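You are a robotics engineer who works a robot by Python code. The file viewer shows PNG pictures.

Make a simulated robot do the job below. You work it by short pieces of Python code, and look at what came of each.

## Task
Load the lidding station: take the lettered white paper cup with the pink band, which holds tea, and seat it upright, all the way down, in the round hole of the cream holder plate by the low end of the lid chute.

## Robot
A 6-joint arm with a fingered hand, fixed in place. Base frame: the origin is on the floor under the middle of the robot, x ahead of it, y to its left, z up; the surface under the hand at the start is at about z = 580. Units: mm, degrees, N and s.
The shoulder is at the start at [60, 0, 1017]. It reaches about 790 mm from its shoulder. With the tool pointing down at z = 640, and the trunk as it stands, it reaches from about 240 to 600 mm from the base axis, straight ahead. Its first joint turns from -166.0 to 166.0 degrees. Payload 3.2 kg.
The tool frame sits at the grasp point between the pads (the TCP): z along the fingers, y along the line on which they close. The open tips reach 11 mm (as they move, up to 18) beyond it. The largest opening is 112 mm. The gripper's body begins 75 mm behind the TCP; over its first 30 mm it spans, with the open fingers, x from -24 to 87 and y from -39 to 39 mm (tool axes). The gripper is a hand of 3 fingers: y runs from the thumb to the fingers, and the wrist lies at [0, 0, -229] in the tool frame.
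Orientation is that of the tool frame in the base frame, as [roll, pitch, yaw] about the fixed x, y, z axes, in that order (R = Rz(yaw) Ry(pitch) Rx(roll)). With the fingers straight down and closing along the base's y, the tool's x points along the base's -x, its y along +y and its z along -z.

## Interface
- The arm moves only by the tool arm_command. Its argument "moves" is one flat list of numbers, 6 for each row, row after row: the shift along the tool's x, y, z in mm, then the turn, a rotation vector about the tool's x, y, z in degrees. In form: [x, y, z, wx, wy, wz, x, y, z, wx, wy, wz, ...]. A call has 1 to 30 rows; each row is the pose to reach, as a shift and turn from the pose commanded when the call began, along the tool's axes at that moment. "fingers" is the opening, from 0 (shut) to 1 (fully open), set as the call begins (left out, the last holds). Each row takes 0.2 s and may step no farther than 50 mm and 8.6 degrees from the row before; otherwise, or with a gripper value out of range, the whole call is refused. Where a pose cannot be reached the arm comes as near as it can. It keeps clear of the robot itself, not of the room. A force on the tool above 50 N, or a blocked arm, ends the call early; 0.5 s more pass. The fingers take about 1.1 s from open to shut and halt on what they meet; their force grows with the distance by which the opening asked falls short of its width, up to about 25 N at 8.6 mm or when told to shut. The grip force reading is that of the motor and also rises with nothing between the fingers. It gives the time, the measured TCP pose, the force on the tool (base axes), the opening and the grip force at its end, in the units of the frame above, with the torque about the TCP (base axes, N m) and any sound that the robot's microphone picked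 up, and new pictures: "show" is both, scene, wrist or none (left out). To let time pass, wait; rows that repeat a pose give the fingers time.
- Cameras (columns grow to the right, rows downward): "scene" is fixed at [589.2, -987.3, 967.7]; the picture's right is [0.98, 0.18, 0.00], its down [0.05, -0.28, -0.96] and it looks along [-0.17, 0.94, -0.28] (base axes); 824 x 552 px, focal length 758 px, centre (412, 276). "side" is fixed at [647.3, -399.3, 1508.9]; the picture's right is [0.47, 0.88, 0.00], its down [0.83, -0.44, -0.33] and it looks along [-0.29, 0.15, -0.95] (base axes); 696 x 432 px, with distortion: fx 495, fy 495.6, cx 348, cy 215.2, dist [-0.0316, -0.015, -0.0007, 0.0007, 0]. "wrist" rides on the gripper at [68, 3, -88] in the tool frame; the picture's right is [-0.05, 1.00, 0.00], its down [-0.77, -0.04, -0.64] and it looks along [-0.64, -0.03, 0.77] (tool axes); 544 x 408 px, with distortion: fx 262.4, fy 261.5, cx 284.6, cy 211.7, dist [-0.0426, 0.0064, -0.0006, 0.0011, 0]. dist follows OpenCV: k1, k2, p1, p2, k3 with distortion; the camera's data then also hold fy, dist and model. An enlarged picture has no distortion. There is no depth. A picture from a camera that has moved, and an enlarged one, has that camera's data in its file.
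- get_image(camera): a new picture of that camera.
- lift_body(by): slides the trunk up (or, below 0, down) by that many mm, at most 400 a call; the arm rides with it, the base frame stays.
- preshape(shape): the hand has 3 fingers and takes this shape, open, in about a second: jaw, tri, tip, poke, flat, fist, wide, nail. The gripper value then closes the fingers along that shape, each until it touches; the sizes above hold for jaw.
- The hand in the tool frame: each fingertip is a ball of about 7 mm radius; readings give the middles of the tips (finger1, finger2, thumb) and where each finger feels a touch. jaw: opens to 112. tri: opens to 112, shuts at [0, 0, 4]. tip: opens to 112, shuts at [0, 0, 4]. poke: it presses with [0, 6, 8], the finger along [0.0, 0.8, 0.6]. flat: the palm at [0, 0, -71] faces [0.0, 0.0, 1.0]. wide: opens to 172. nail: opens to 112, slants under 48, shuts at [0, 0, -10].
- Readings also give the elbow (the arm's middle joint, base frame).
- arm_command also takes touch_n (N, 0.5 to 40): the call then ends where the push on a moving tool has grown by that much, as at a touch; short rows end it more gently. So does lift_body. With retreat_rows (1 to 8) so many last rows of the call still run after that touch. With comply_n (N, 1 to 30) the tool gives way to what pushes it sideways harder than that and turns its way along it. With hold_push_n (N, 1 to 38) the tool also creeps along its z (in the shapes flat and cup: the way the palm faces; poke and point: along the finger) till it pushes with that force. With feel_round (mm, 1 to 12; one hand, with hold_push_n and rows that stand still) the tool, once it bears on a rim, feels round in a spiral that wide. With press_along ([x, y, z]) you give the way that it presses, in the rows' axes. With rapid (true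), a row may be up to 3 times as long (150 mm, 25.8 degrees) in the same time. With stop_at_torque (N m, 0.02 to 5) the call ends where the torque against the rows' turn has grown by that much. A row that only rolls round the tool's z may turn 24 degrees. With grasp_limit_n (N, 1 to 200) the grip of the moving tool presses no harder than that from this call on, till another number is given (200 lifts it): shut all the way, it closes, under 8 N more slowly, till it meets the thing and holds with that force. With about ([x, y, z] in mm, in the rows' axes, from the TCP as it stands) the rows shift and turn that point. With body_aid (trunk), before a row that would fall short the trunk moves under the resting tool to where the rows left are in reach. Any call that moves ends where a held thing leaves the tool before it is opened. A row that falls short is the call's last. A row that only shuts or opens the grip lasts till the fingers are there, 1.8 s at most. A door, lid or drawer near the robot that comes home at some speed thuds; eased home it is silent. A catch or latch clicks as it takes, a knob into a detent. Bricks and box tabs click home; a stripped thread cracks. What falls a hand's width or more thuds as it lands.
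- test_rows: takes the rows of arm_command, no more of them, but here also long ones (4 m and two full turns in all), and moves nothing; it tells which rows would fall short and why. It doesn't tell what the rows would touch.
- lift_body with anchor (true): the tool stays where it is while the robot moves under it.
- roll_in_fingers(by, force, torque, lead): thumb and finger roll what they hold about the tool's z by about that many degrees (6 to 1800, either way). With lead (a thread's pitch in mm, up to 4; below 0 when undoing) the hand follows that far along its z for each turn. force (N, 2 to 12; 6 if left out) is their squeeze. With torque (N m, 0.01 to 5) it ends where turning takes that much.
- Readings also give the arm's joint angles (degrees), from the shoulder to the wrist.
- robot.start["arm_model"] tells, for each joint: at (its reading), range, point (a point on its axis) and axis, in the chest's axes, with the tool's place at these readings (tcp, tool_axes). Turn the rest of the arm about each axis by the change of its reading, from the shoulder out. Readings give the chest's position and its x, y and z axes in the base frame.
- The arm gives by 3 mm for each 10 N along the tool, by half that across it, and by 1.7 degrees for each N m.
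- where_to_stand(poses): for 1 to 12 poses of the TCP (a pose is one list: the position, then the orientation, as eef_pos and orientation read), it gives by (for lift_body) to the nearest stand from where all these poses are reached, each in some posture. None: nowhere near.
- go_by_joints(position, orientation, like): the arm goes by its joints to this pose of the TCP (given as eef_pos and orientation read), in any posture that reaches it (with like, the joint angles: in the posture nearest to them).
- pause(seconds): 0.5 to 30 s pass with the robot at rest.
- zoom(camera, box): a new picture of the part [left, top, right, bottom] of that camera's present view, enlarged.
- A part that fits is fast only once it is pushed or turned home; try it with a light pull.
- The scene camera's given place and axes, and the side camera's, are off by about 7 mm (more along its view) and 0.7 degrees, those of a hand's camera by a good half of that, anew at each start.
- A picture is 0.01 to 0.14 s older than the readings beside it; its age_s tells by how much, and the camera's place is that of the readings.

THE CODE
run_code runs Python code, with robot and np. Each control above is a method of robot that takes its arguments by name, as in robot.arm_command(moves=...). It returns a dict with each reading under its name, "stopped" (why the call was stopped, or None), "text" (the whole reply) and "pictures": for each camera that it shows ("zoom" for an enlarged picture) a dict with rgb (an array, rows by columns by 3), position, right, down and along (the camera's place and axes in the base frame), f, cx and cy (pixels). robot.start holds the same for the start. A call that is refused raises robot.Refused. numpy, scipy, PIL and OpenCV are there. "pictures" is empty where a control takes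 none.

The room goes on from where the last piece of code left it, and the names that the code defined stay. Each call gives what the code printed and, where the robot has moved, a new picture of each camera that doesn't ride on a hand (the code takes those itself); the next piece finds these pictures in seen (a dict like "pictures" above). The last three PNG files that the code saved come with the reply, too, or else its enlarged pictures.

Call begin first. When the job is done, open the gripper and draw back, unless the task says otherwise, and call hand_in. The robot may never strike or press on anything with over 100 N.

Request:
begin()

```text
The code runs in /workdir/runs/start0.
clock: 0.0
eef_pos: [399.6, -57.5, 939.5]
orientation: [179.9, -0.1, 179.9]
wrist_force: [-0.5, 0.7, -0.3]
ft_torque: [0.0, 0.01, 0.01]
grip_width: 112.0
grip_force: 0.0
shape: jaw
fingertips: [[9.9, 61.6, 5.4], [-10.3, 61.1, 5.8], [-0.1, -63.8, 3.7]]
joint angles: [9.7, 15.5, 0.0, 110.2, -17.2, 63.6, -116.9]
elbow: [167.7, -16.1, 1291.2]
trunk travel left (down, up): [-500.0, 90.0]
chest position: [-0.6, -0.3, 1016.5]
chest axes: [[1.0, -0.0004, 0.0], [0.0004, 1.0, -0.0001], [0.0, 0.0001, 1.0]]
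at 0 s; pictures: scene, side
```

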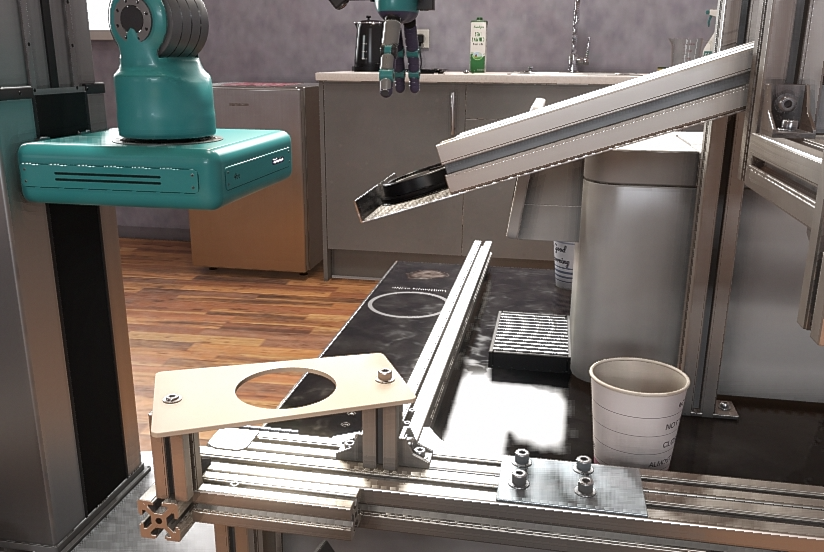

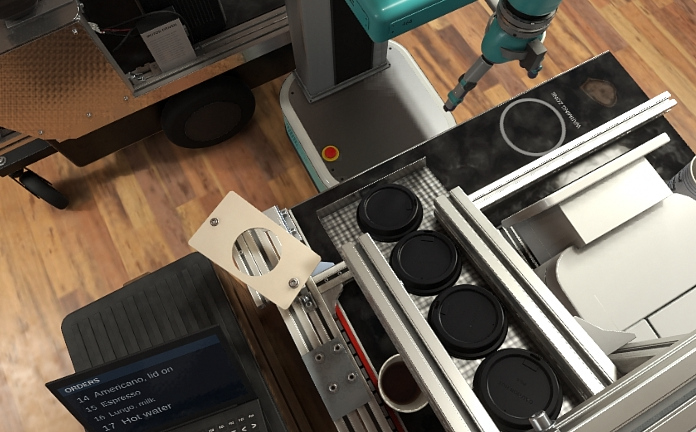

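```python
from PIL import Image
print(robot.start.keys())
print(robot.start['arm_model'])
print({k:{kk:vv for kk,vv in v.items() if kk!='rgb'} for k,v in robot.start['pictures'].items()})
w=robot.get_image(camera='wrist')
print(w['text'])
Image.fromarray(w['pictures']['wrist']['rgb']).resize((1088,816)).save('w.png')
z=robot.zoom(camera='scene',box=[540,320,760,520])
Image.fromarray(z['pictures']['zoom']['rgb']).save('z1.png')
z=robot.zoom(camera='side',box=[320,300,480,432])
Image.fromarray(z['pictures']['zoom']['rgb']).save('z2.png')
```

```text
dict_keys(['stopped', 'text', 'clock', 'eef_pos', 'orientation', 'wrist_force', 'ft_torque', 'grip_width', 'grip_force', 'shape', 'fingertips', 'joint angles', 'elbow', 'trunk travel left (down, up)', 'chest position', 'chest axes', 'pictures', 'arm_model'])
{'at': [9.7, 15.52, 0.0, 110.16, -17.18, 63.6, -116.87], 'range': [[-164.0, 164.0], [-84.0, 118.0], [0.0, 0.0], [2.0, 147.0], [-164.0, 164.0], [-164.0, 164.0], [-172.0, 172.0]], 'point': [[60.0, 0.0, -152.2], [60.0, -0.1, 0.1], [83.4, -4.1, 85.6], [170.2, -18.9, 276.0], [256.7, -33.7, 254.8], [398.9, -58.0, 151.1], [398.9, -57.9, 81.1]], 'axis': [[0.0, 0.0001, -1.0], [0.1684, 0.9857, 0.0], [0.0, 0.0, 0.0], [0.1684, 0.9857, 0.0], [0.8007, -0.1368, -0.5833], [0.3927, 0.7722, -0.4995], [0.0005, 0.0006, -1.0]], 'slides': [False, False, False, False, False, False, False], 'tcp': [399.0, -57.8, -77.6], 'tool_axes': [[-1.0, 0.0014, -0.0005], [0.0014, 1.0, 0.0006], [0.0005, 0.0006, -1.0]]}
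{'scene': {'position': array([ 589.2, -987.3,  967.7]), 'right': array([0.9834, 0.1817, 0.    ]), 'down': array([ 0.0511, -0.2764, -0.9597]), 'along': array([-0.1744,  0.9437, -0.2811]), 'f': 758.3, 'cx': 412.0, 'cy': 276.0, 'age_s': 0.024}, 'wrist': {'position': array([ 332.5,  -55.6, 1027.5]), 'right': array([ 4.700e-02,  9.989e-01, -2.000e-04]), 'down': array([ 0.7706, -0.0362,  0.6363]), 'along': array([ 0.6355, -0.03  , -0.7715]), 'f': 262.4, 'cx': 284.6, 'cy': 211.7, 'fy': 261.5, 'dist': array([-0.0426,  0.0064, -0.0006,  0.0011,  0.    ]), 'model': 'radial', 'age_s': 0.017}, 'side': {'position': array([ 647.3, -399.3, 1508.9]), 'right': array([0.4697, 0.8828, 0.    ]), 'down': array([ 0.8348, -0.4442, -0.3252]), 'along': array([-0.2871,  0.1528, -0.9456]), 'f': 495.0, 'cx': 348.0, 'cy': 215.2, 'fy': 495.6, 'dist': array([-0.0316, -0.015 , -0.0007,  0.0007,  0.    ]), 'model': 'radial', 'age_s': 0.027}}
taken
at 0 s; pictures: w.png, z1.png, z2.png
```

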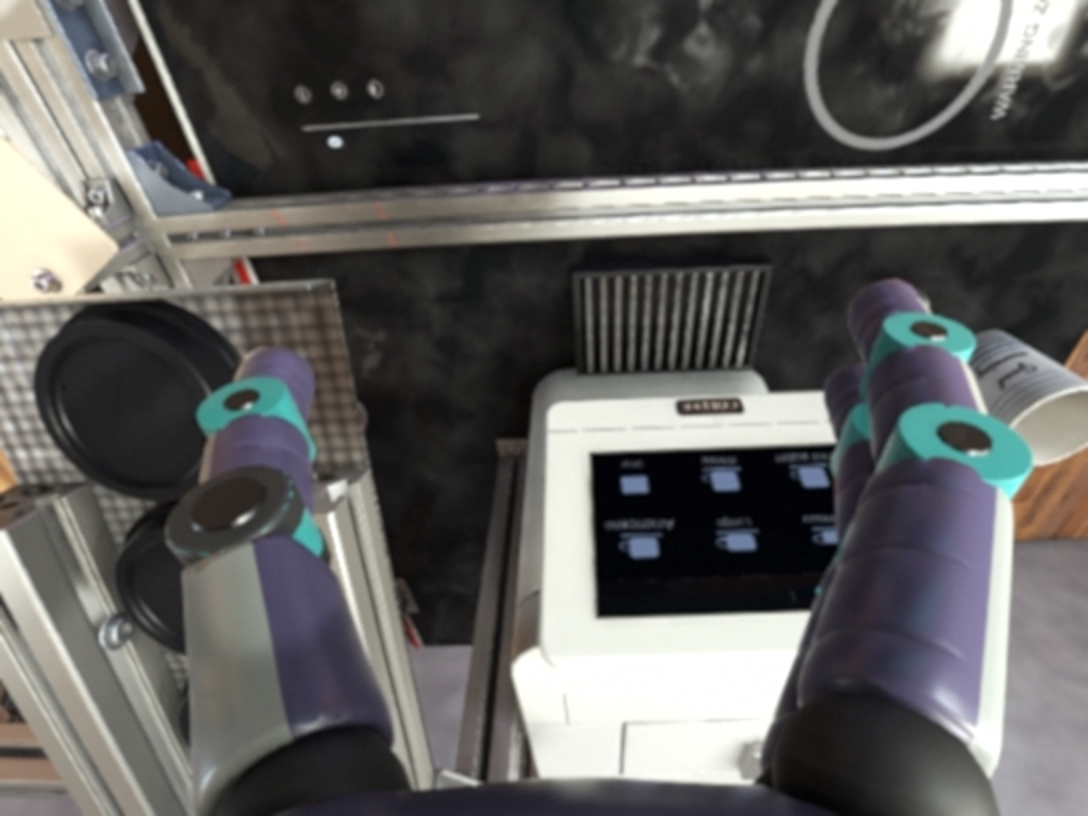

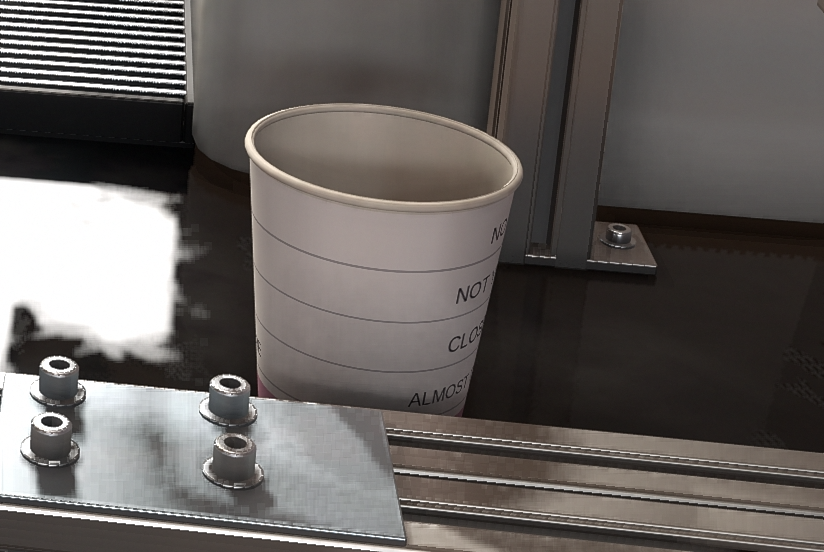

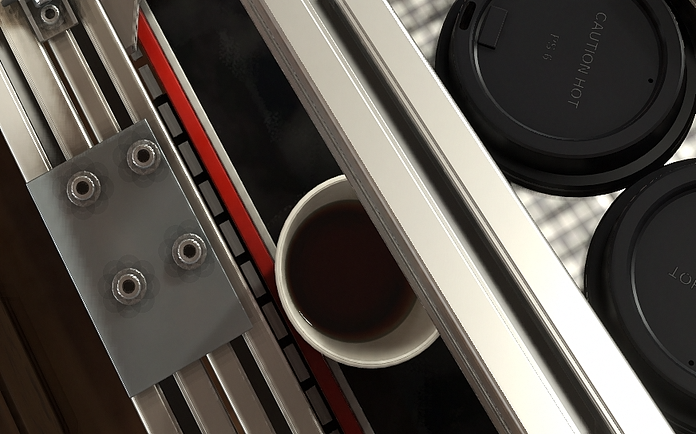

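```python
import cv2
from scipy.spatial.transform import Rotation as Rot
from scipy.optimize import least_squares
np.set_printoptions(precision=1,suppress=True,linewidth=150)
def ray(c,u,v):
    fx=c['f'];fy=c.get('fy',fx)
    if 'dist' in c and c['dist'] is not None:
        K=np.array([[fx,0,c['cx']],[0,fy,c['cy']],[0,0,1.]])
        x,y=cv2.undistortPoints(np.array([[[u,v]]],float),K,np.array(c['dist'],float))[0,0]
    else:
        x,y=(u-c['cx'])/fx,(v-c['cy'])/fy
    d=np.array(c['along'])+x*np.array(c['right'])+y*np.array(c['down'])
    return np.array(c['position'],float),d/np.linalg.norm(d)
def proj(c,P):
    P=np.atleast_2d(np.array(P,float))-c['position']
    Z=P@c['along'];x=P@c['right']/Z;y=P@c['down']/Z
    fx=c['f'];fy=c.get('fy',fx)
    if 'dist' in c and c['dist'] is not None:
        k1,k2,p1,p2,k3=c['dist'];r2=x*x+y*y
        s=1+k1*r2+k2*r2**2+k3*r2**3
        x,y=x*s+2*p1*x*y+p2*(r2+2*x*x),y*s+p1*(r2+2*y*y)+2*p2*x*y
    return np.stack([c['cx']+fx*x,c['cy']+fy*y],1)
def tri(*obs):
    A=np.zeros((3,3));b=np.zeros(3);rs=[]
    for c,u,v in obs:
        o,d=ray(c,u,v);M=np.eye(3)-np.outer(d,d);A+=M;b+=M@o;rs.append((o,M))
    p=np.linalg.solve(A,b)
    return p,[round(float(np.linalg.norm(M@(p-o))),1) for o,M in rs]
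def onz(c,u,v,z):
    o,d=ray(c,u,v);return o+d*(z-o[2])/d[2]
S=robot.start['pictures']['scene'];D=robot.start['pictures']['side'];W0=w['pictures']['wrist']
print('cup',tri((S,640,375),(D,404,383)))
print('hole',tri((S,286,388),(D,257,251)))
print('bolt1',tri((S,172,398),(D,214,222)))
print('bolt2',tri((S,385,374),(D,295,283)))
def zm(cam,box,name):
    z=robot.zoom(camera=cam,box=box)['pictures']['zoom'];Image.fromarray(z['rgb']).save(name);return z
zs1=zm('scene',[130,330,450,544],'z1.png')
zd1=zm('side',[170,170,380,320],'z2.png')
zs2=zm('scene',[330,20,824,350],'z3.png')
```

```text
cup (array([ 682.3, -319.4,  685.6]), [4.2, 4.2])
hole (array([ 382.9, -434.9,  699.5]), [2.7, 2.7])
bolt1 (array([ 303.3, -478.9,  704.1]), [2.4, 2.4])
bolt2 (array([ 461.7, -402. ,  704. ]), [4.2, 4.2])
at 0 s; pictures: z1.png, z2.png, z3.png
```

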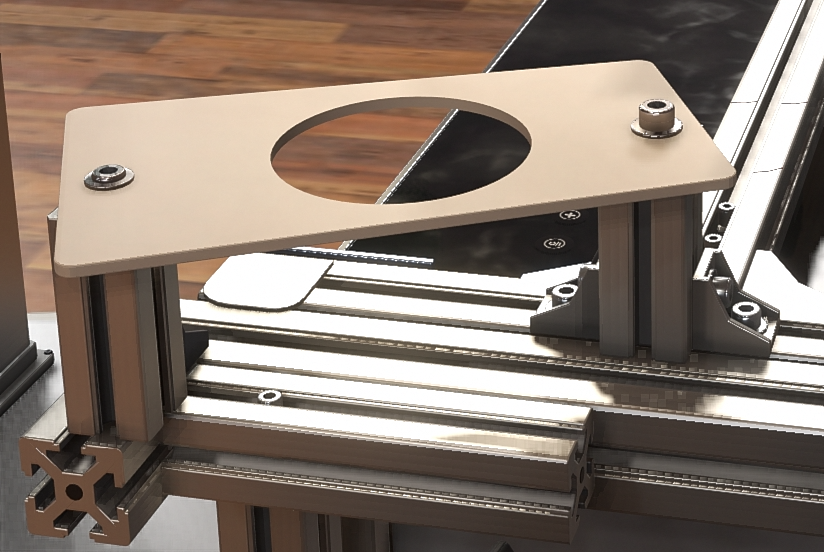

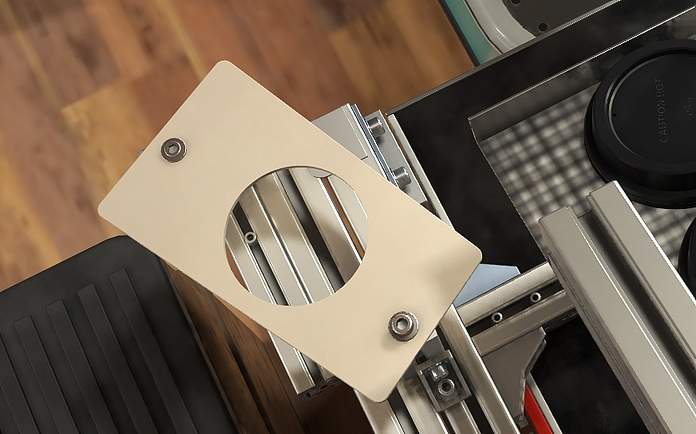

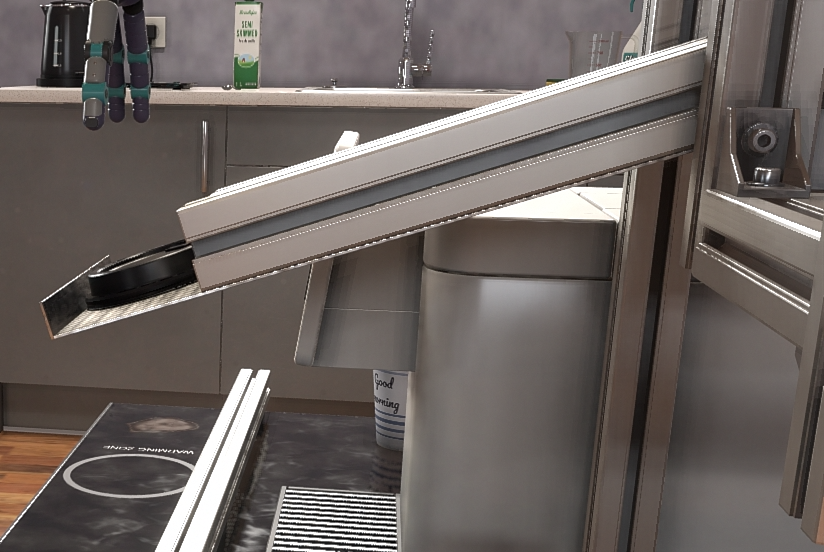

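```python
print('tray lip near top',tri((zs2,41,302),(zd1,469,119)))
print('tray lip far top',tri((zs2,107,256),(D,425,157),(W0,335/2,281/2)))
print('rail near low end top',tri((zs2,178,210),(zd1,540,220)))
print('plate corners')
for a,b in [((58,272),(98,213)),((68,110),(224,59)),((648,60),(484,252)),((738,180),(380,403))]:
    print(tri((zs1,*a),(zd1,*b)))
print('steel plate corners')
for a,b in [((502,461),(353.5,327)),((497,500),(326,342)),((646,515),(351,391)),((640,467),(378,376))]:
    pass
zs3=zm('scene',[460,420,700,552],'z1.png')
zd3=zm('side',[280,230,480,432],'z2.png')
zd4=zm('side',[400,40,696,432],'z3.png')
```

```text
tray lip near top (array([ 415.9, -328.5,  839.5]), [1.5, 1.5])
tray lip far top (array([ 414.3, -148.1,  838.3]), [0.8, 3.0, 2.3])
rail near low end top (array([ 491. , -327.4,  890.6]), [1.9, 1.9])
plate corners
(array([ 316.7, -533.6,  700.9]), [3.0, 3.0])
(array([ 262.6, -428.8,  701.2]), [2.5, 2.5])
(array([ 444. , -343. ,  698.6]), [2.7, 2.7])
(array([ 494. , -434.6,  698.4]), [3.2, 3.2])
steel plate corners
at 0 s; pictures: z1.png, z2.png, z3.png
```

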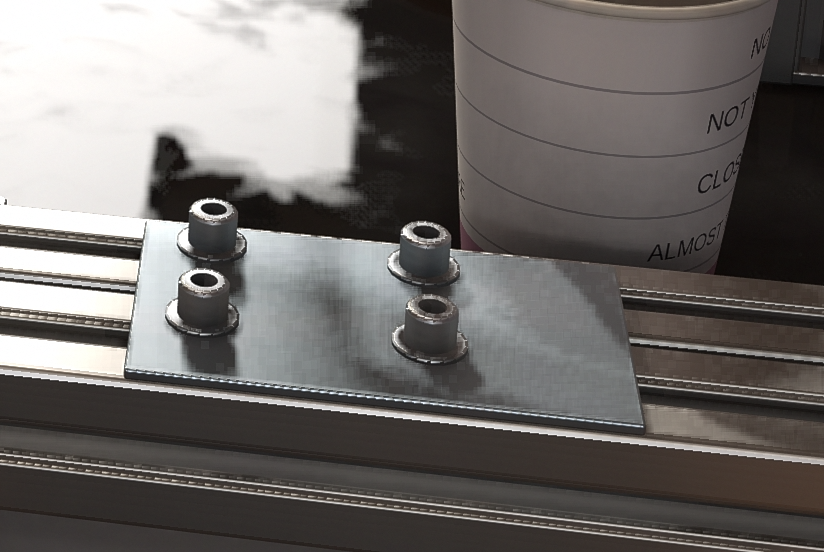

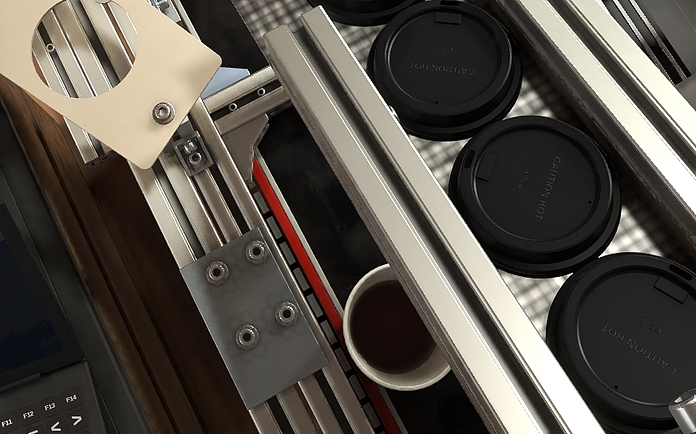

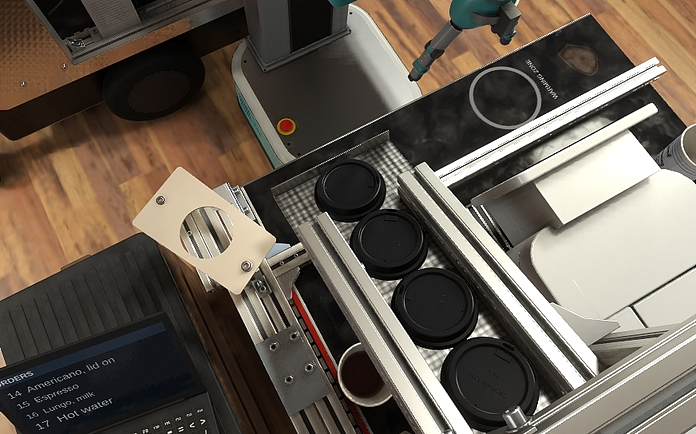

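```python
for a,b in [((213,208),(256,249)),((204,278),(216,271)),((426,231),(287,313)),((432,305),(246,336)),((125,374),(180,268)),((644,425),(248,411)),((147,222),(256,229)),((612,266),(329,365))]:
    print(tri((zs3,*a),(zd3,*b)))
print('long rail far end',tri((S,482,241),(D,671,97)))
print('chute rail far low',tri((W0,368/2,470/2),(D,459,187)))
# chute top edge
for u,v in [(437,146),(754,44),(449,193),(745,109),(362,222)]:
    o,d=ray(S,u,v);print((u,v),o+d*(-328-o[1])/d[1])
print('table pts at z580')
for n,(u,v) in dict(machine_base_front=(572,378),machine_base2=(590,385),post=(700,416),post2=(738,420),drip=(490,378),drip2=(570,380)).items():
    print(n,onz(S,u,v,580))
print('ring',tri((S,406,304),(D,532,127),(W0,905/2,45/2)))
print('drip',tri((S,490,348),(W0,573/2,272/2)),tri((S,499,312),(W0,772/2,265/2)))
print(robot.where_to_stand(poses=[[682,-319,650,0,90,0],[383,-435,720,0,90,0]])['text'])
```

```text
(array([ 579.8, -386.4,  633.4]), [3.8, 3.8])
(array([ 579.6, -422.6,  634.4]), [4.1, 4.1])
(array([ 633.8, -387.2,  632.9]), [4.7, 4.7])
(array([ 633.9, -423.7,  633.8]), [4.6, 4.6])
(array([ 562.8, -447.7,  621.9]), [4.1, 4.1])
(array([ 682.1, -447.6,  622.6]), [5.9, 5.9])
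(array([ 563.9, -379. ,  623.4]), [4.8, 4.8])
(array([ 682.3, -375.9,  621.6]), [6.0, 6.0])
long rail far end (array([461.5, 478.6, 610.8]), [1.8, 1.8])
chute rail far low (array([ 486.8, -144.3,  870.9]), [4.8, 4.8])
(437, 146) [ 489.5 -328.   890.6]
(754, 44) [ 739.7 -328.   975.1]
(449, 193) [ 500.6 -328.   849.6]
(745, 109) [ 738.9 -328.   925.3]
(362, 222) [ 420.9 -328.   820.3]
table pts at z580
machine_base_front [627.  -94.2 580. ]
machine_base2 [ 648.2 -111.5  580. ]
post [ 765.6 -173.7  580. ]
post2 [ 805.1 -176.2  580. ]
drip [ 526.5 -112.8  580. ]
drip2 [ 624.4 -100.9  580. ]
ring (array([366. , 191.8, 566.9]), [4.8, 6.7, 4.2])
drip (array([519.6, -60.7, 598.3]), [2.0, 2.0]) (array([521.3, 111.7, 590.6]), [0.5, 0.5])
by: -300.0
at 0 s; pictures: scene, side
```

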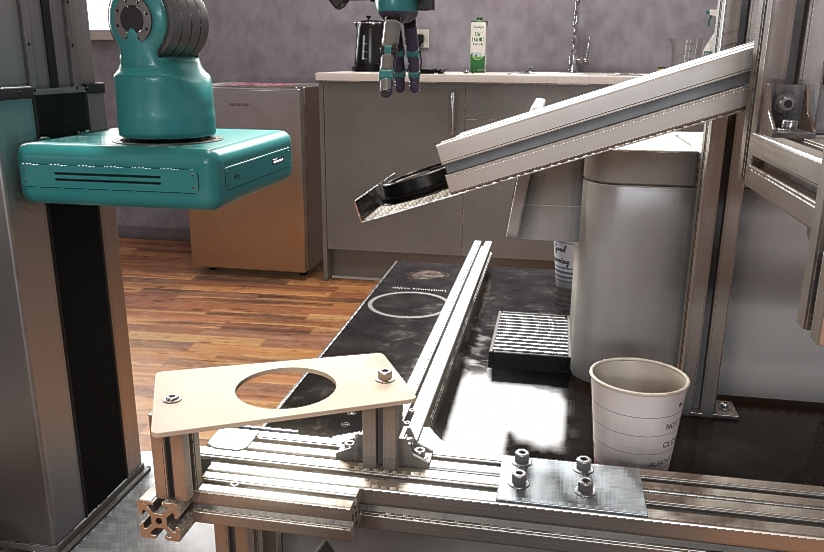

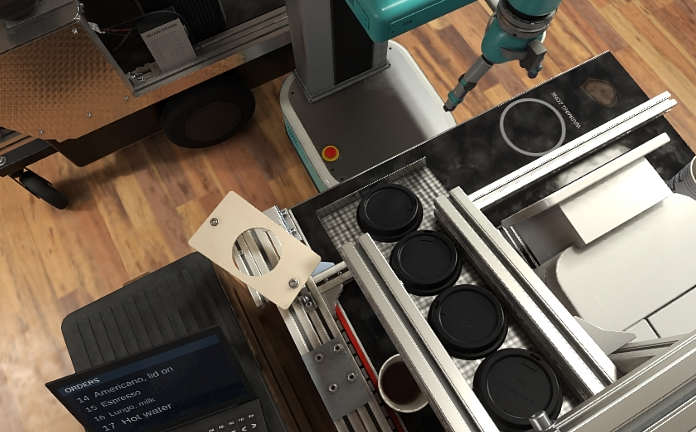

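```python
AM=robot.start['arm_model']
AT=np.array(AM['at']);PT=np.array(AM['point']);AX=np.array(AM['axis']);RG=np.array(AM['range'])
T0=np.eye(4);T0[:3,:3]=np.array(AM['tool_axes']).T;T0[:3,3]=AM['tcp']
def fk(q,chz=1016.5,all=False):
    T=np.eye(4);T[:3,3]=[-0.3,-0.2,chz];Ts=[]
    for i in range(7):
        if i!=2:
            R=Rot.from_rotvec(AX[i]/np.linalg.norm(AX[i])*np.radians(q[i]-AT[i])).as_matrix()
            M=np.eye(4);M[:3,:3]=R;M[:3,3]=PT[i]-R@PT[i];T=T@M
        Ts.append(T.copy())
    if all: return T@T0,[ (Ts[i]@np.r_[PT[i],1])[:3] for i in range(7)]
    return T@T0
IDX=[0,1,3,4,5,6]
def ik(p,R,q0,chz):
    def f(x):
        q=np.zeros(7);q[IDX]=x;T=fk(q,chz)
        return np.r_[T[:3,3]-p,200*Rot.from_matrix(T[:3,:3]@R.T).as_rotvec()]
    x0=np.clip(np.array(q0,float)[IDX],RG[IDX,0]+.01,RG[IDX,1]-.01)
    r=least_squares(f,x0,bounds=(RG[IDX,0],RG[IDX,1]))
    q=np.zeros(7);q[IDX]=r.x
    return q,np.linalg.norm(r.fun)
def Rside(az,th,up=True):
    a,t=np.radians([az,th])
    z=np.array([np.cos(a)*np.cos(t),np.sin(a)*np.cos(t),-np.sin(t)])
    x=np.array([np.cos(a)*np.sin(t),np.sin(a)*np.sin(t),np.cos(t)])*(1 if up else -1)
    return np.stack([x,np.cross(z,x),z],1)
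def rpy(R): return Rot.from_matrix(R).as_euler('xyz',degrees=True)
print(fk(AT))
print('table edge',onz(D,610,51,578),onz(D,456,124,578),onz(D,292,208,578),onz(S,394,262,578),onz(S,322,355,578))
print('platform corner',tri((S,220,170),(D,378,40)),tri((S,290,145),(D,480,-5)))
zs4=zm('scene',[0,0,450,300],'z1.png')
zd5=zm('side',[260,0,600,210],'z2.png')
for up in (True,False):
  for chz in (520,600,700):
    q,e=ik(np.array([682,-319,668]),Rside(-27,10,up),[27,40,0,60,0,-20,0 if up else 160],chz)
    print(up,chz,q,round(e,1),fk(q,chz,True)[1][3],fk(q,chz,True)[1][5])
```

```text
[[ -1.    0.    0.  398.7]
 [  0.    1.    0.  -58. ]
 [ -0.    0.   -1.  938.9]
 [  0.    0.    0.    1. ]]
table edge [296.3 463.8 578. ] [291.7  50.2 578. ] [ 298.6 -340.6  578. ] [295.2 410.2 578. ] [296.9 -73.8 578. ]
platform corner (array([ 186.3, -100.9,  826.8]), [4.7, 4.7]) (array([202.8,  93.9, 839.2]), [2.9, 2.9])
True 520 [27.2 38.7  0.  63.5 -4.  -2.5 95.2] 0.0 [247.7 -96.8 729.7] [ 481.3 -216.8  707.8]
True 600 [ 27.2  42.6   0.   74.    4.2 -19.3  95.4] 0.0 [ 260.  -103.2  794.7] [ 481.3 -216.8  707.8]
True 700 [ 27.2  52.3   0.   78.8   8.9 -36.1  99.5] 0.0 [ 286.3 -116.7  854. ] [ 481.3 -216.8  707.8]
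False 520 [ 27.3  38.7   0.   63.4 164.    2.4 104.7] 0.9 [247.6 -97.3 729.6] [ 480.9 -217.9  708.1]
False 600 [ 28.3  42.7   0.   73.7 164.   19.   95.7] 6.9 [ 258.2 -107.1  794.5] [ 477.6 -225.3  708.8]
False 700 [ 28.4  52.4   0.   78.9 164.   36.7  86. ] 7.5 [ 284.  -121.6  853.7] [ 476.5 -225.7  706.8]
at 0 s; pictures: z1.png, z2.png
```

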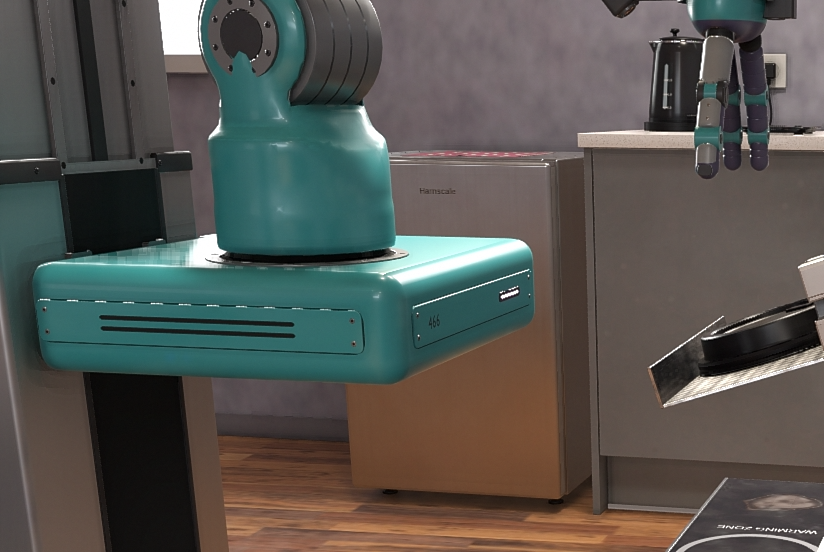

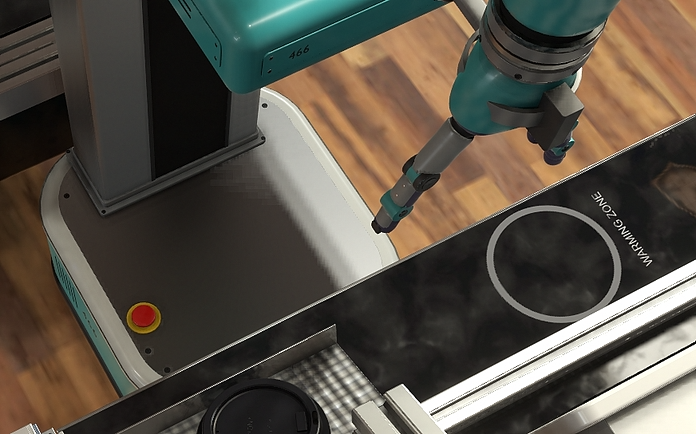

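```python
st=dict(r=robot.start)
def cur():
    r=st['r'];return np.array(r['eef_pos'],float),Rot.from_euler('xyz',r['orientation'],degrees=True).as_matrix()
def rep(r):
    st['r']=r
    print('pos',r['eef_pos'],'ori',r['orientation'],'F',r['wrist_force'],'T',r['ft_torque'],'grip',r['grip_width'],r['grip_force'],'q',r['joint angles'],'chz',r['chest position'][2],'stop',r['stopped'])
    return r
def rows_for(wps,step=25,astep=5,start=None):
    p0,R0=cur() if start is None else start
    rows=[];pa,Ra=p0,R0
    for pb,Rb in wps:
        pb=np.array(pb,float);Rb=Ra if Rb is None else Rb
        rv=Rot.from_matrix(Ra.T@Rb).as_rotvec()
        n=max(1,int(np.ceil(max(np.linalg.norm(pb-pa)/step,np.degrees(np.linalg.norm(rv))/astep))))
        for k in range(1,n+1):
            p=pa+(pb-pa)*k/n;R=Ra@Rot.from_rotvec(rv*k/n).as_matrix()
            rows.append(np.r_[R0.T@(p-p0),np.degrees(Rot.from_matrix(R0.T@R).as_rotvec())])
        pa,Ra=pb,Rb
    return np.array(rows)
def go(wps,step=25,astep=5,**kw):
    rows=rows_for(wps,step,astep)
    assert len(rows)<=30,len(rows)
    return rep(robot.arm_command(moves=[float(x) for x in rows.ravel()],**kw))
go([([335,-40,940],None)])
rep(robot.lift_body(by=-200))
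zs5=zm('scene',[200,0,560,300],'z1.png')
zd6=zm('side',[380,0,600,160],'z2.png')
```

```text
pos [333.0, -41.1, 940.7] ori [179.9, 0.0, 179.9] F [0.1, -0.3, -0.5] T [0.01, -0.03, 0.03] grip 112.0 0.0 q [8.7, 3.6, 0.0, 125.8, -15.7, 58.9, -114.4] chz 1016.5 stop None
pos [333.5, -42.8, 742.4] ori [179.9, -0.1, 179.9] F [0.1, 0.2, -0.4] T [-0.01, -0.01, 0.01] grip 112.0 0.1 q [8.8, 4.0, 0.0, 125.9, -15.6, 58.5, -114.4] chz 819.7 stop None
at 4 s; pictures: scene, side, z1.png, z2.png
```

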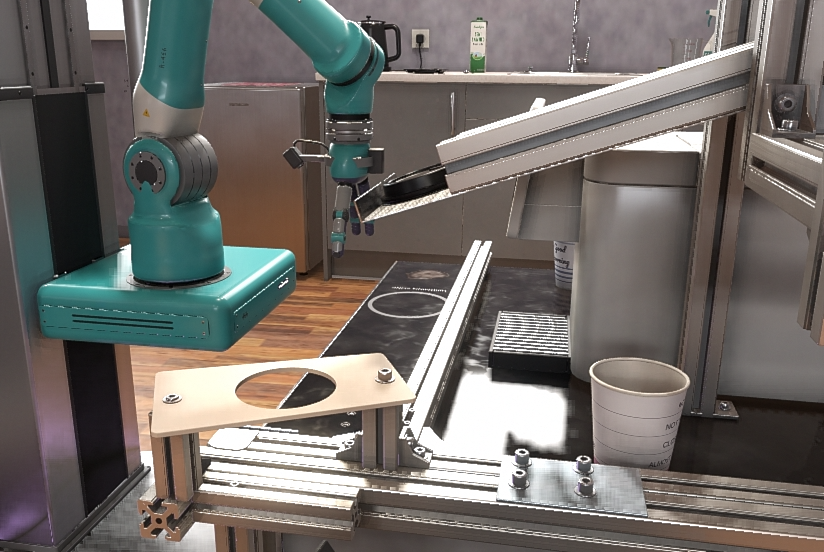

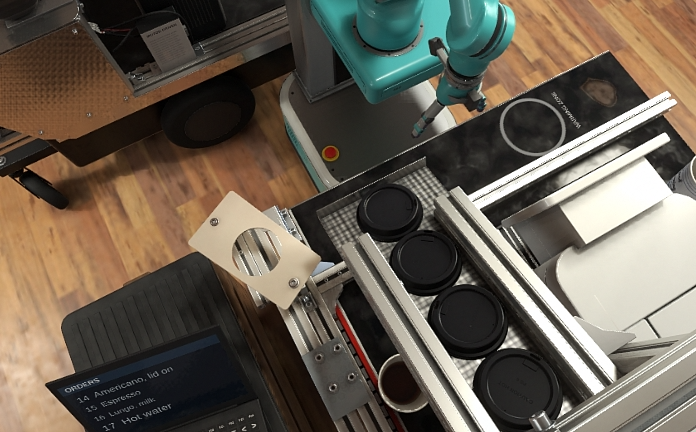

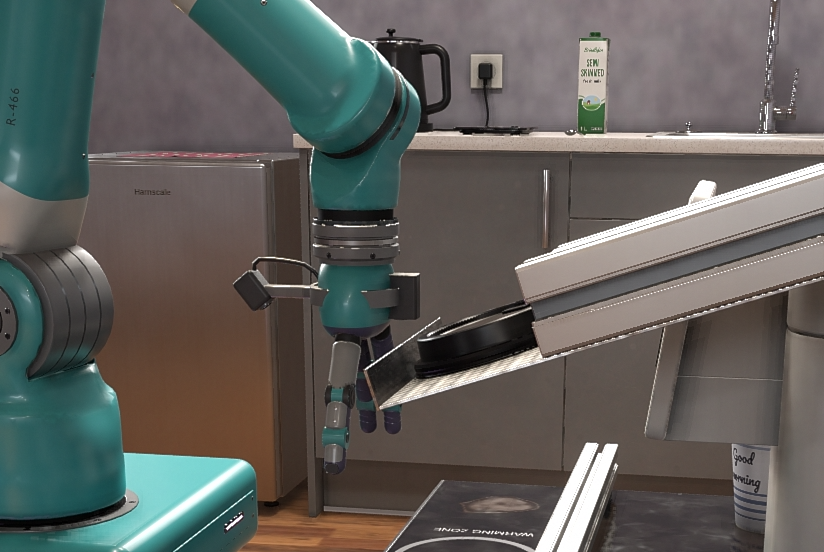

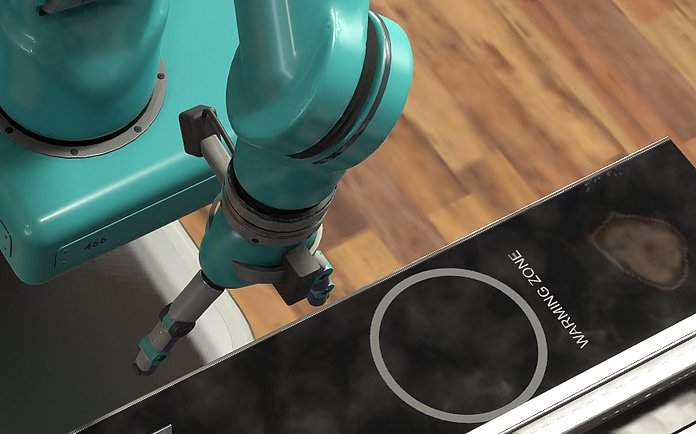

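```python
p,R=cur()
def ony(c,u,v,y):
    o,d=ray(c,u,v);return o+d*(y-o[1])/d[1]
for n,(u,v) in dict(cam_out=(233,285),cam_low=(255,311),cam_top=(250,268),cable=(262,257),block_lo=(419,320),block_hi=(419,274),flangeL=(313,240),flangeR=(399,240),wristL=(310,180),wristR=(420,105),wristTop=(375,42),fore_lo=(250,85),fore_hi=(310,0)).items():
    P=ony(zs5,u,v,p[1]);print(n,R.T@(P-p))
ft=np.array(st['r']['fingertips']);ftw=p+ft@R.T
print(ftw,proj(zs5,ftw),proj(zd6,ftw))
def wr(name='w.png'):
    c=robot.get_image(camera='wrist')['pictures']['wrist'];Image.fromarray(c['rgb']).resize((1088,816),Image.BICUBIC).save(name);return c
W1=wr()
```

```text
cam_out [ 90.2   0.  -98.9]
cam_low [ 74.7   0.  -81. ]
cam_top [  77.     0.1 -111.2]
cable [  67.9    0.1 -119. ]
block_lo [-44.3   0.2 -78.1]
block_hi [ -44.6    0.3 -109.8]
flangeL [  30.4    0.2 -131.5]
flangeR [ -30.8    0.3 -132.7]
wristL [  31.3    0.2 -172. ]
wristR [ -46.3    0.5 -221.6]
wristTop [ -16.2    0.5 -261.6]
fore_lo [  71.5    0.3 -234.4]
fore_hi [  27.6    0.5 -288.2]
[[ 323.7   18.8  737.1]
 [ 343.9   18.3  736.7]
 [ 333.5 -106.6  738.6]] [[367.9 415.2]
 [393.6 417. ]
 [335.2 453.5]] [[287.2 276.5]
 [302.7 300.3]
 [134.  364.9]]
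at 4 s; pictures: w.png
```

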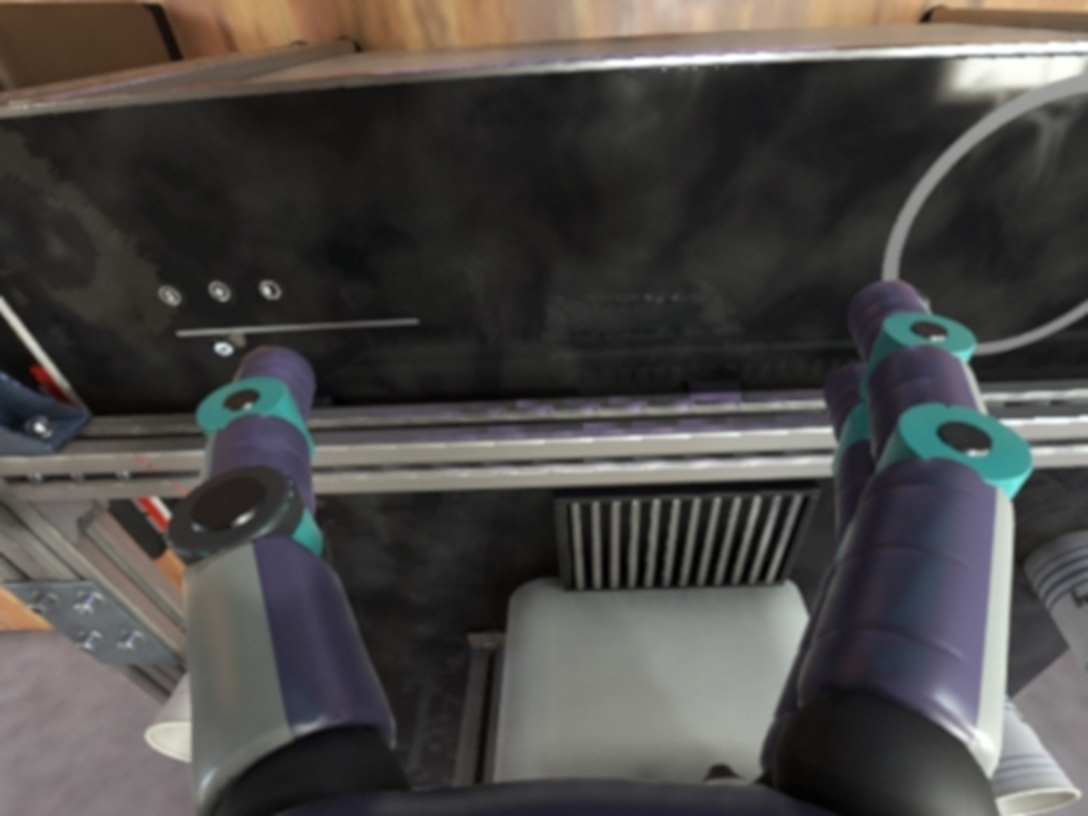

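```python
zc_s=zm('scene',[545,345,735,472],'z1.png')
zh_s=zm('scene',[200,335,380,455],'z2.png')
zh_d=zm('side',[199,215,315,287],'z3.png')
zc_d=robot.zoom(camera='side',box=[346,346,462,418])['pictures']['zoom'];Image.fromarray(zc_d['rgb']).save('zc_d.png')
Image.fromarray(zc_s['rgb']).save('z1.png');Image.fromarray(zh_s['rgb']).save('z2.png');Image.fromarray(zh_d['rgb']).save('z3.png')
```

```text
at 4 s; pictures: z1.png, z2.png, z3.png
```

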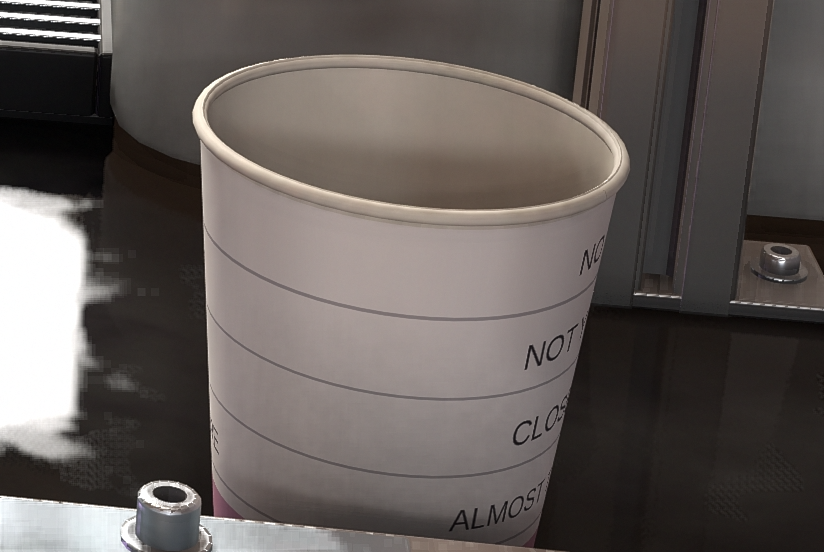

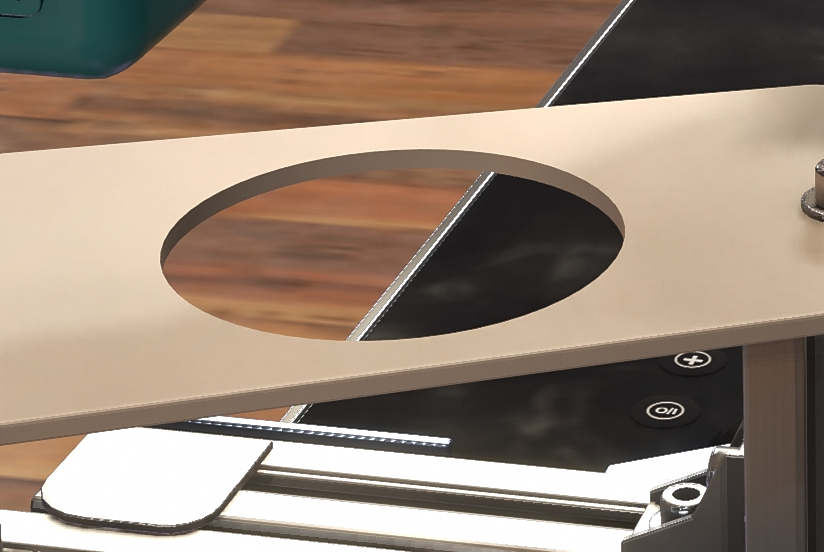

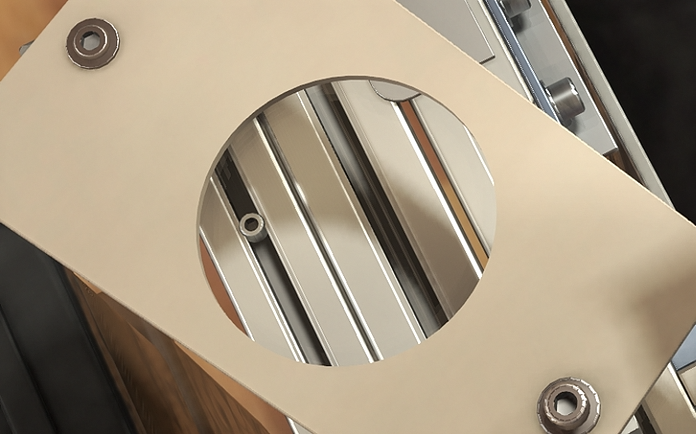

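View /workdir/runs/start0/zc_d.png

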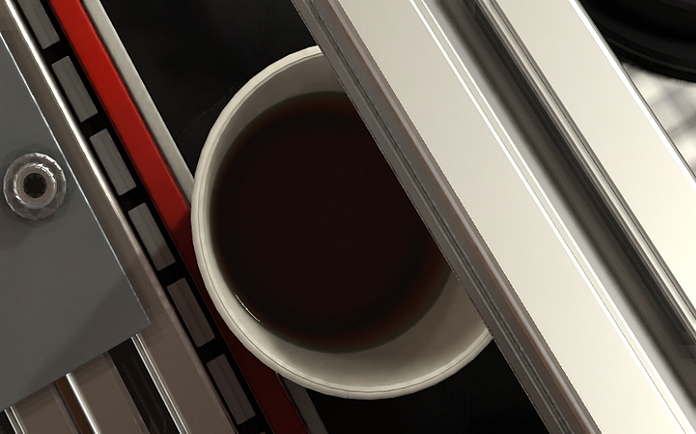

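```python
def fitc(c,pts,z):
    P=np.array([onz(c,u,v,z) for u,v in pts])[:,:2]
    r=least_squares(lambda x:np.linalg.norm(P-x[:2],axis=1)-x[2],[*P.mean(0),40])
    return r.x,np.abs(r.fun).max()
hs=[(160,262),(190,210),(300,163),(420,149),(540,163),(600,190),(625,232),(590,278),(480,326),(355,341),(250,331),(185,302)]
hd=[(196,225),(215,160),(270,99),(350,75),(430,95),(480,145),(497,210),(480,280),(430,338),(340,366),(250,339),(208,280)]
cs=[(193,117),(215,80),(280,59),(350,54),(480,70),(580,104),(629,160),(600,206),(540,222),(460,225),(360,214),(260,184),(210,150)]
cd=[(317,45),(262,69),(215,122),(191,215),(210,300),(265,368),(360,399),(440,383),(493,341)]
tea=[(345,92),(280,104),(228,155),(211,220),(235,293),(280,337),(340,352),(405,333),(448,280)]
for z in (690,695,700,705,710):
    print('hole',z,fitc(zh_s,hs,z),fitc(zh_d,hd,z))
for z in (680,685,690,695):
    print('cup',z,fitc(zc_s,cs,z),fitc(zc_d,cd,z))
for z in (640,650,660,670): print('tea',z,fitc(zc_d,tea,z))
# wall silhouettes
C=np.array([682,-319.])
def wall(c,u,v,C):
    o,d=ray(c,u,v);t=((C-o[:2])@d[:2])/(d[:2]@d[:2]);P=o+t*d
    return P[2],np.cross(d[:2]/np.linalg.norm(d[:2]),C-o[:2])
for u,v in [(201,145),(204,225),(207,310),(210,385),(214,510),(615,198),(597,280),(576,370),(558,450),(535,545)]:
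    print((u,v),np.array(wall(zc_s,u,v,C)))
```

```text
hole 690 (array([ 371.3, -412. ,   43.3]), np.float64(0.6519879409230214)) (array([ 382.9, -435.5,   43. ]), np.float64(0.48918098625636475))
hole 695 (array([ 375.3, -422.4,   42.5]), np.float64(0.6402488708975014)) (array([ 384.5, -435.3,   42.7]), np.float64(0.48619416859328624))
hole 700 (array([ 379.2, -432.7,   41.7]), np.float64(0.6285098009360652)) (array([ 386.1, -435. ,   42.5]), np.float64(0.48320735098693035))
hole 705 (array([ 383.1, -443.1,   40.9]), np.float64(0.6167707312196313)) (array([ 387.7, -434.8,   42.2]), np.float64(0.480220533429609))
hole 710 (array([ 387. , -453.4,   40.1]), np.float64(0.605031660965416)) (array([ 389.4, -434.6,   41.9]), np.float64(0.477233715642285))
cup 680 (array([ 678.7, -308.4,   45.2]), np.float64(0.7589290050753164)) (array([ 687.6, -315.5,   45.7]), np.float64(0.4483904178958369))
cup 685 (array([ 677.2, -320.2,   44.4]), np.float64(0.7457394151135048)) (array([ 687.3, -316. ,   45.4]), np.float64(0.4456856857515774))
cup 690 (array([ 675.6, -332. ,   43.6]), np.float64(0.7325498252260232)) (array([ 687.1, -316.5,   45.1]), np.float64(0.44298095447297214))
cup 695 (array([ 674.1, -343.8,   42.9]), np.float64(0.7193602351711377)) (array([ 686.8, -317. ,   44.8]), np.float64(0.44027622262444055))
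tea 640 (array([ 686.9, -318.1,   34.6]), np.float64(0.27898654679943746))
tea 650 (array([ 686.4, -319. ,   34.2]), np.float64(0.2757757450823206))
tea 660 (array([ 686. , -319.9,   33.8]), np.float64(0.2725649435448787))
tea 670 (array([ 685.5, -320.9,   33.4]), np.float64(0.2693541419539045))
(201, 145) [677.3 -46.9]
(204, 225) [658.7 -45. ]
(207, 310) [638.6 -43.1]
(210, 385) [620.6 -41.3]
(214, 510) [590.1 -38.4]
(615, 198) [676.7  37.5]
(597, 280) [657.6  35.7]
(576, 370) [636.3  33.6]
(558, 450) [616.9  31.7]
(535, 545) [593.5  29.2]
at 4 s; pictures: none, as the robot has not moved
```

```python
OBS=[(zs5,zd6,W1,st['r'])]
def pol(az,r,z): return np.array([60+r*np.cos(np.radians(az)),r*np.sin(np.radians(az)),z])
wps=[(pol(-10,275,800),Rside(-8,90,False)),(pol(-30,280,800),Rside(-28,85,False)),(pol(-45,310,800),Rside(-40,75,False))]
rows=rows_for(wps);print(len(rows),robot.test_rows(moves=rows.ravel().tolist())['text'])
go(wps)
W2=wr();r2=st['r']
```

```text
12 every row is in reach
fingertips at the last pose, as now bent (base frame): [[312.0, -165.0, 792.0], [327.0, -178.0, 797.0], [239.0, -267.0, 795.0]]
pos [276.1, -218.9, 797.5] ori [179.7, 15.1, 140.1] F [-0.2, -0.5, -0.2] T [0.03, 0.0, -0.04] grip 112.0 0.1 q [46.9, -5.8, 0.0, 125.3, -11.2, 53.1, -112.8] chz 819.7 stop None
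at 7 s; pictures: scene, side, w.png
```

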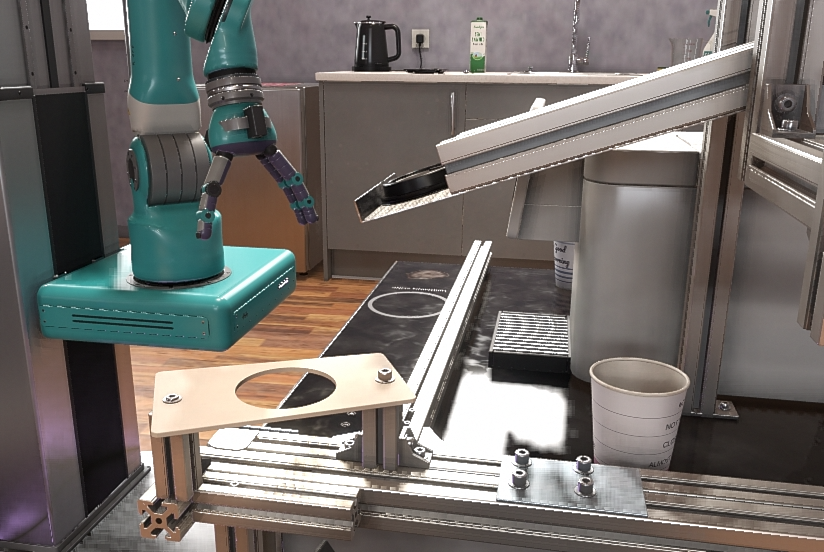

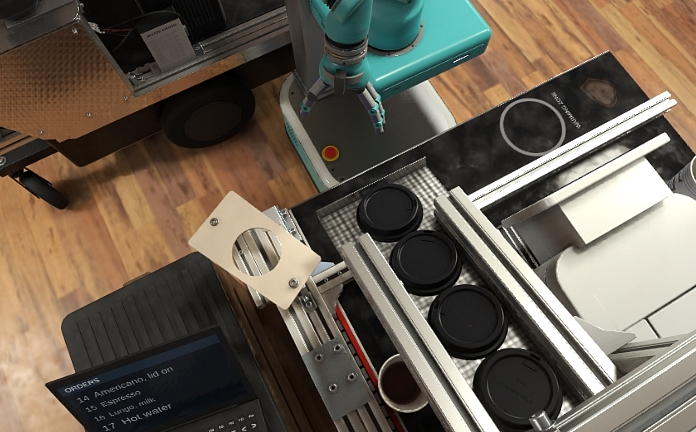

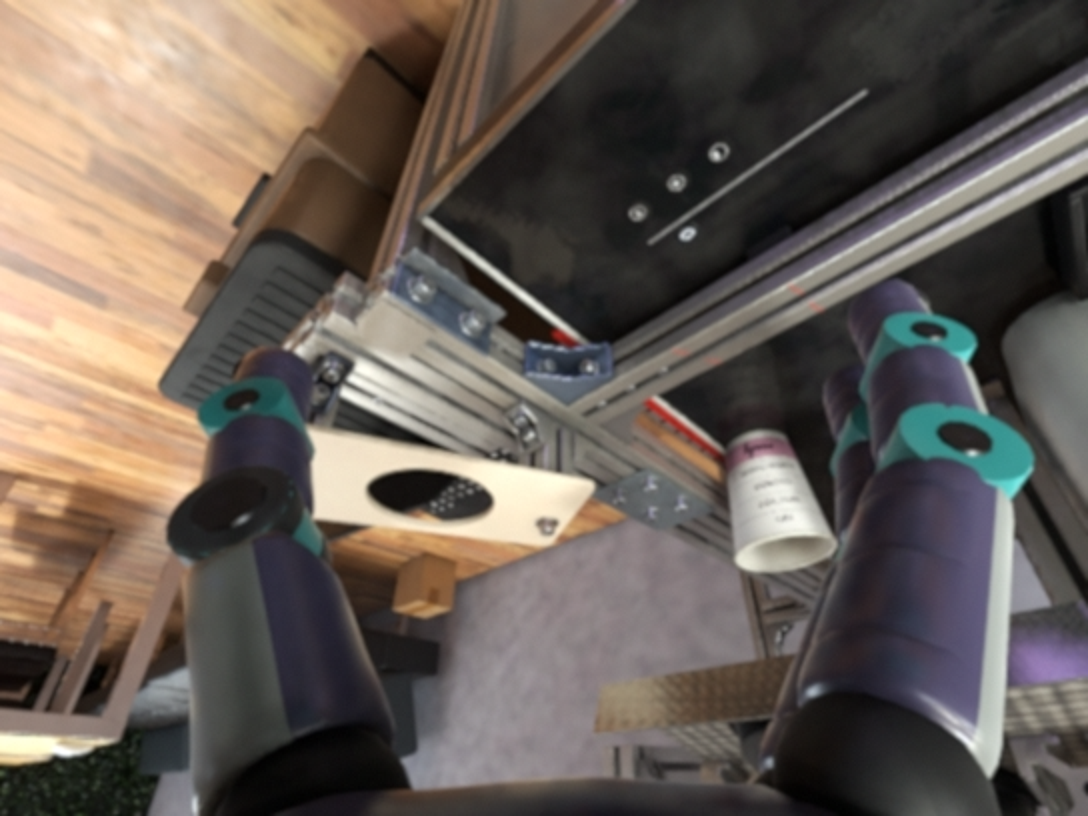

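```python
zw2=zm('wrist',[290,195,430,300],'z1.png')
zs7=zm('scene',[180,150,330,250],'z2.png')
zd7=zm('side',[285,70,401,142],'z3.png')
p,R=cur();ftw2=p+np.array(st['r']['fingertips'])@R.T
print(ftw2,proj(zs7,ftw2),proj(zd7,ftw2),zw2['rgb'].shape)
```

```text
[[ 309.3 -166.3  790. ]
 [ 324.  -179.3  794.9]
 [ 236.1 -268.6  793.6]] [[673.3 356.4]
 [720.8 348.3]
 [130.2 431.3]] [[549.2 317.5]
 [534.8 370.8]
 [ 95.4 257.3]] (410, 544, 3)
at 7 s; pictures: z1.png, z2.png, z3.png
```

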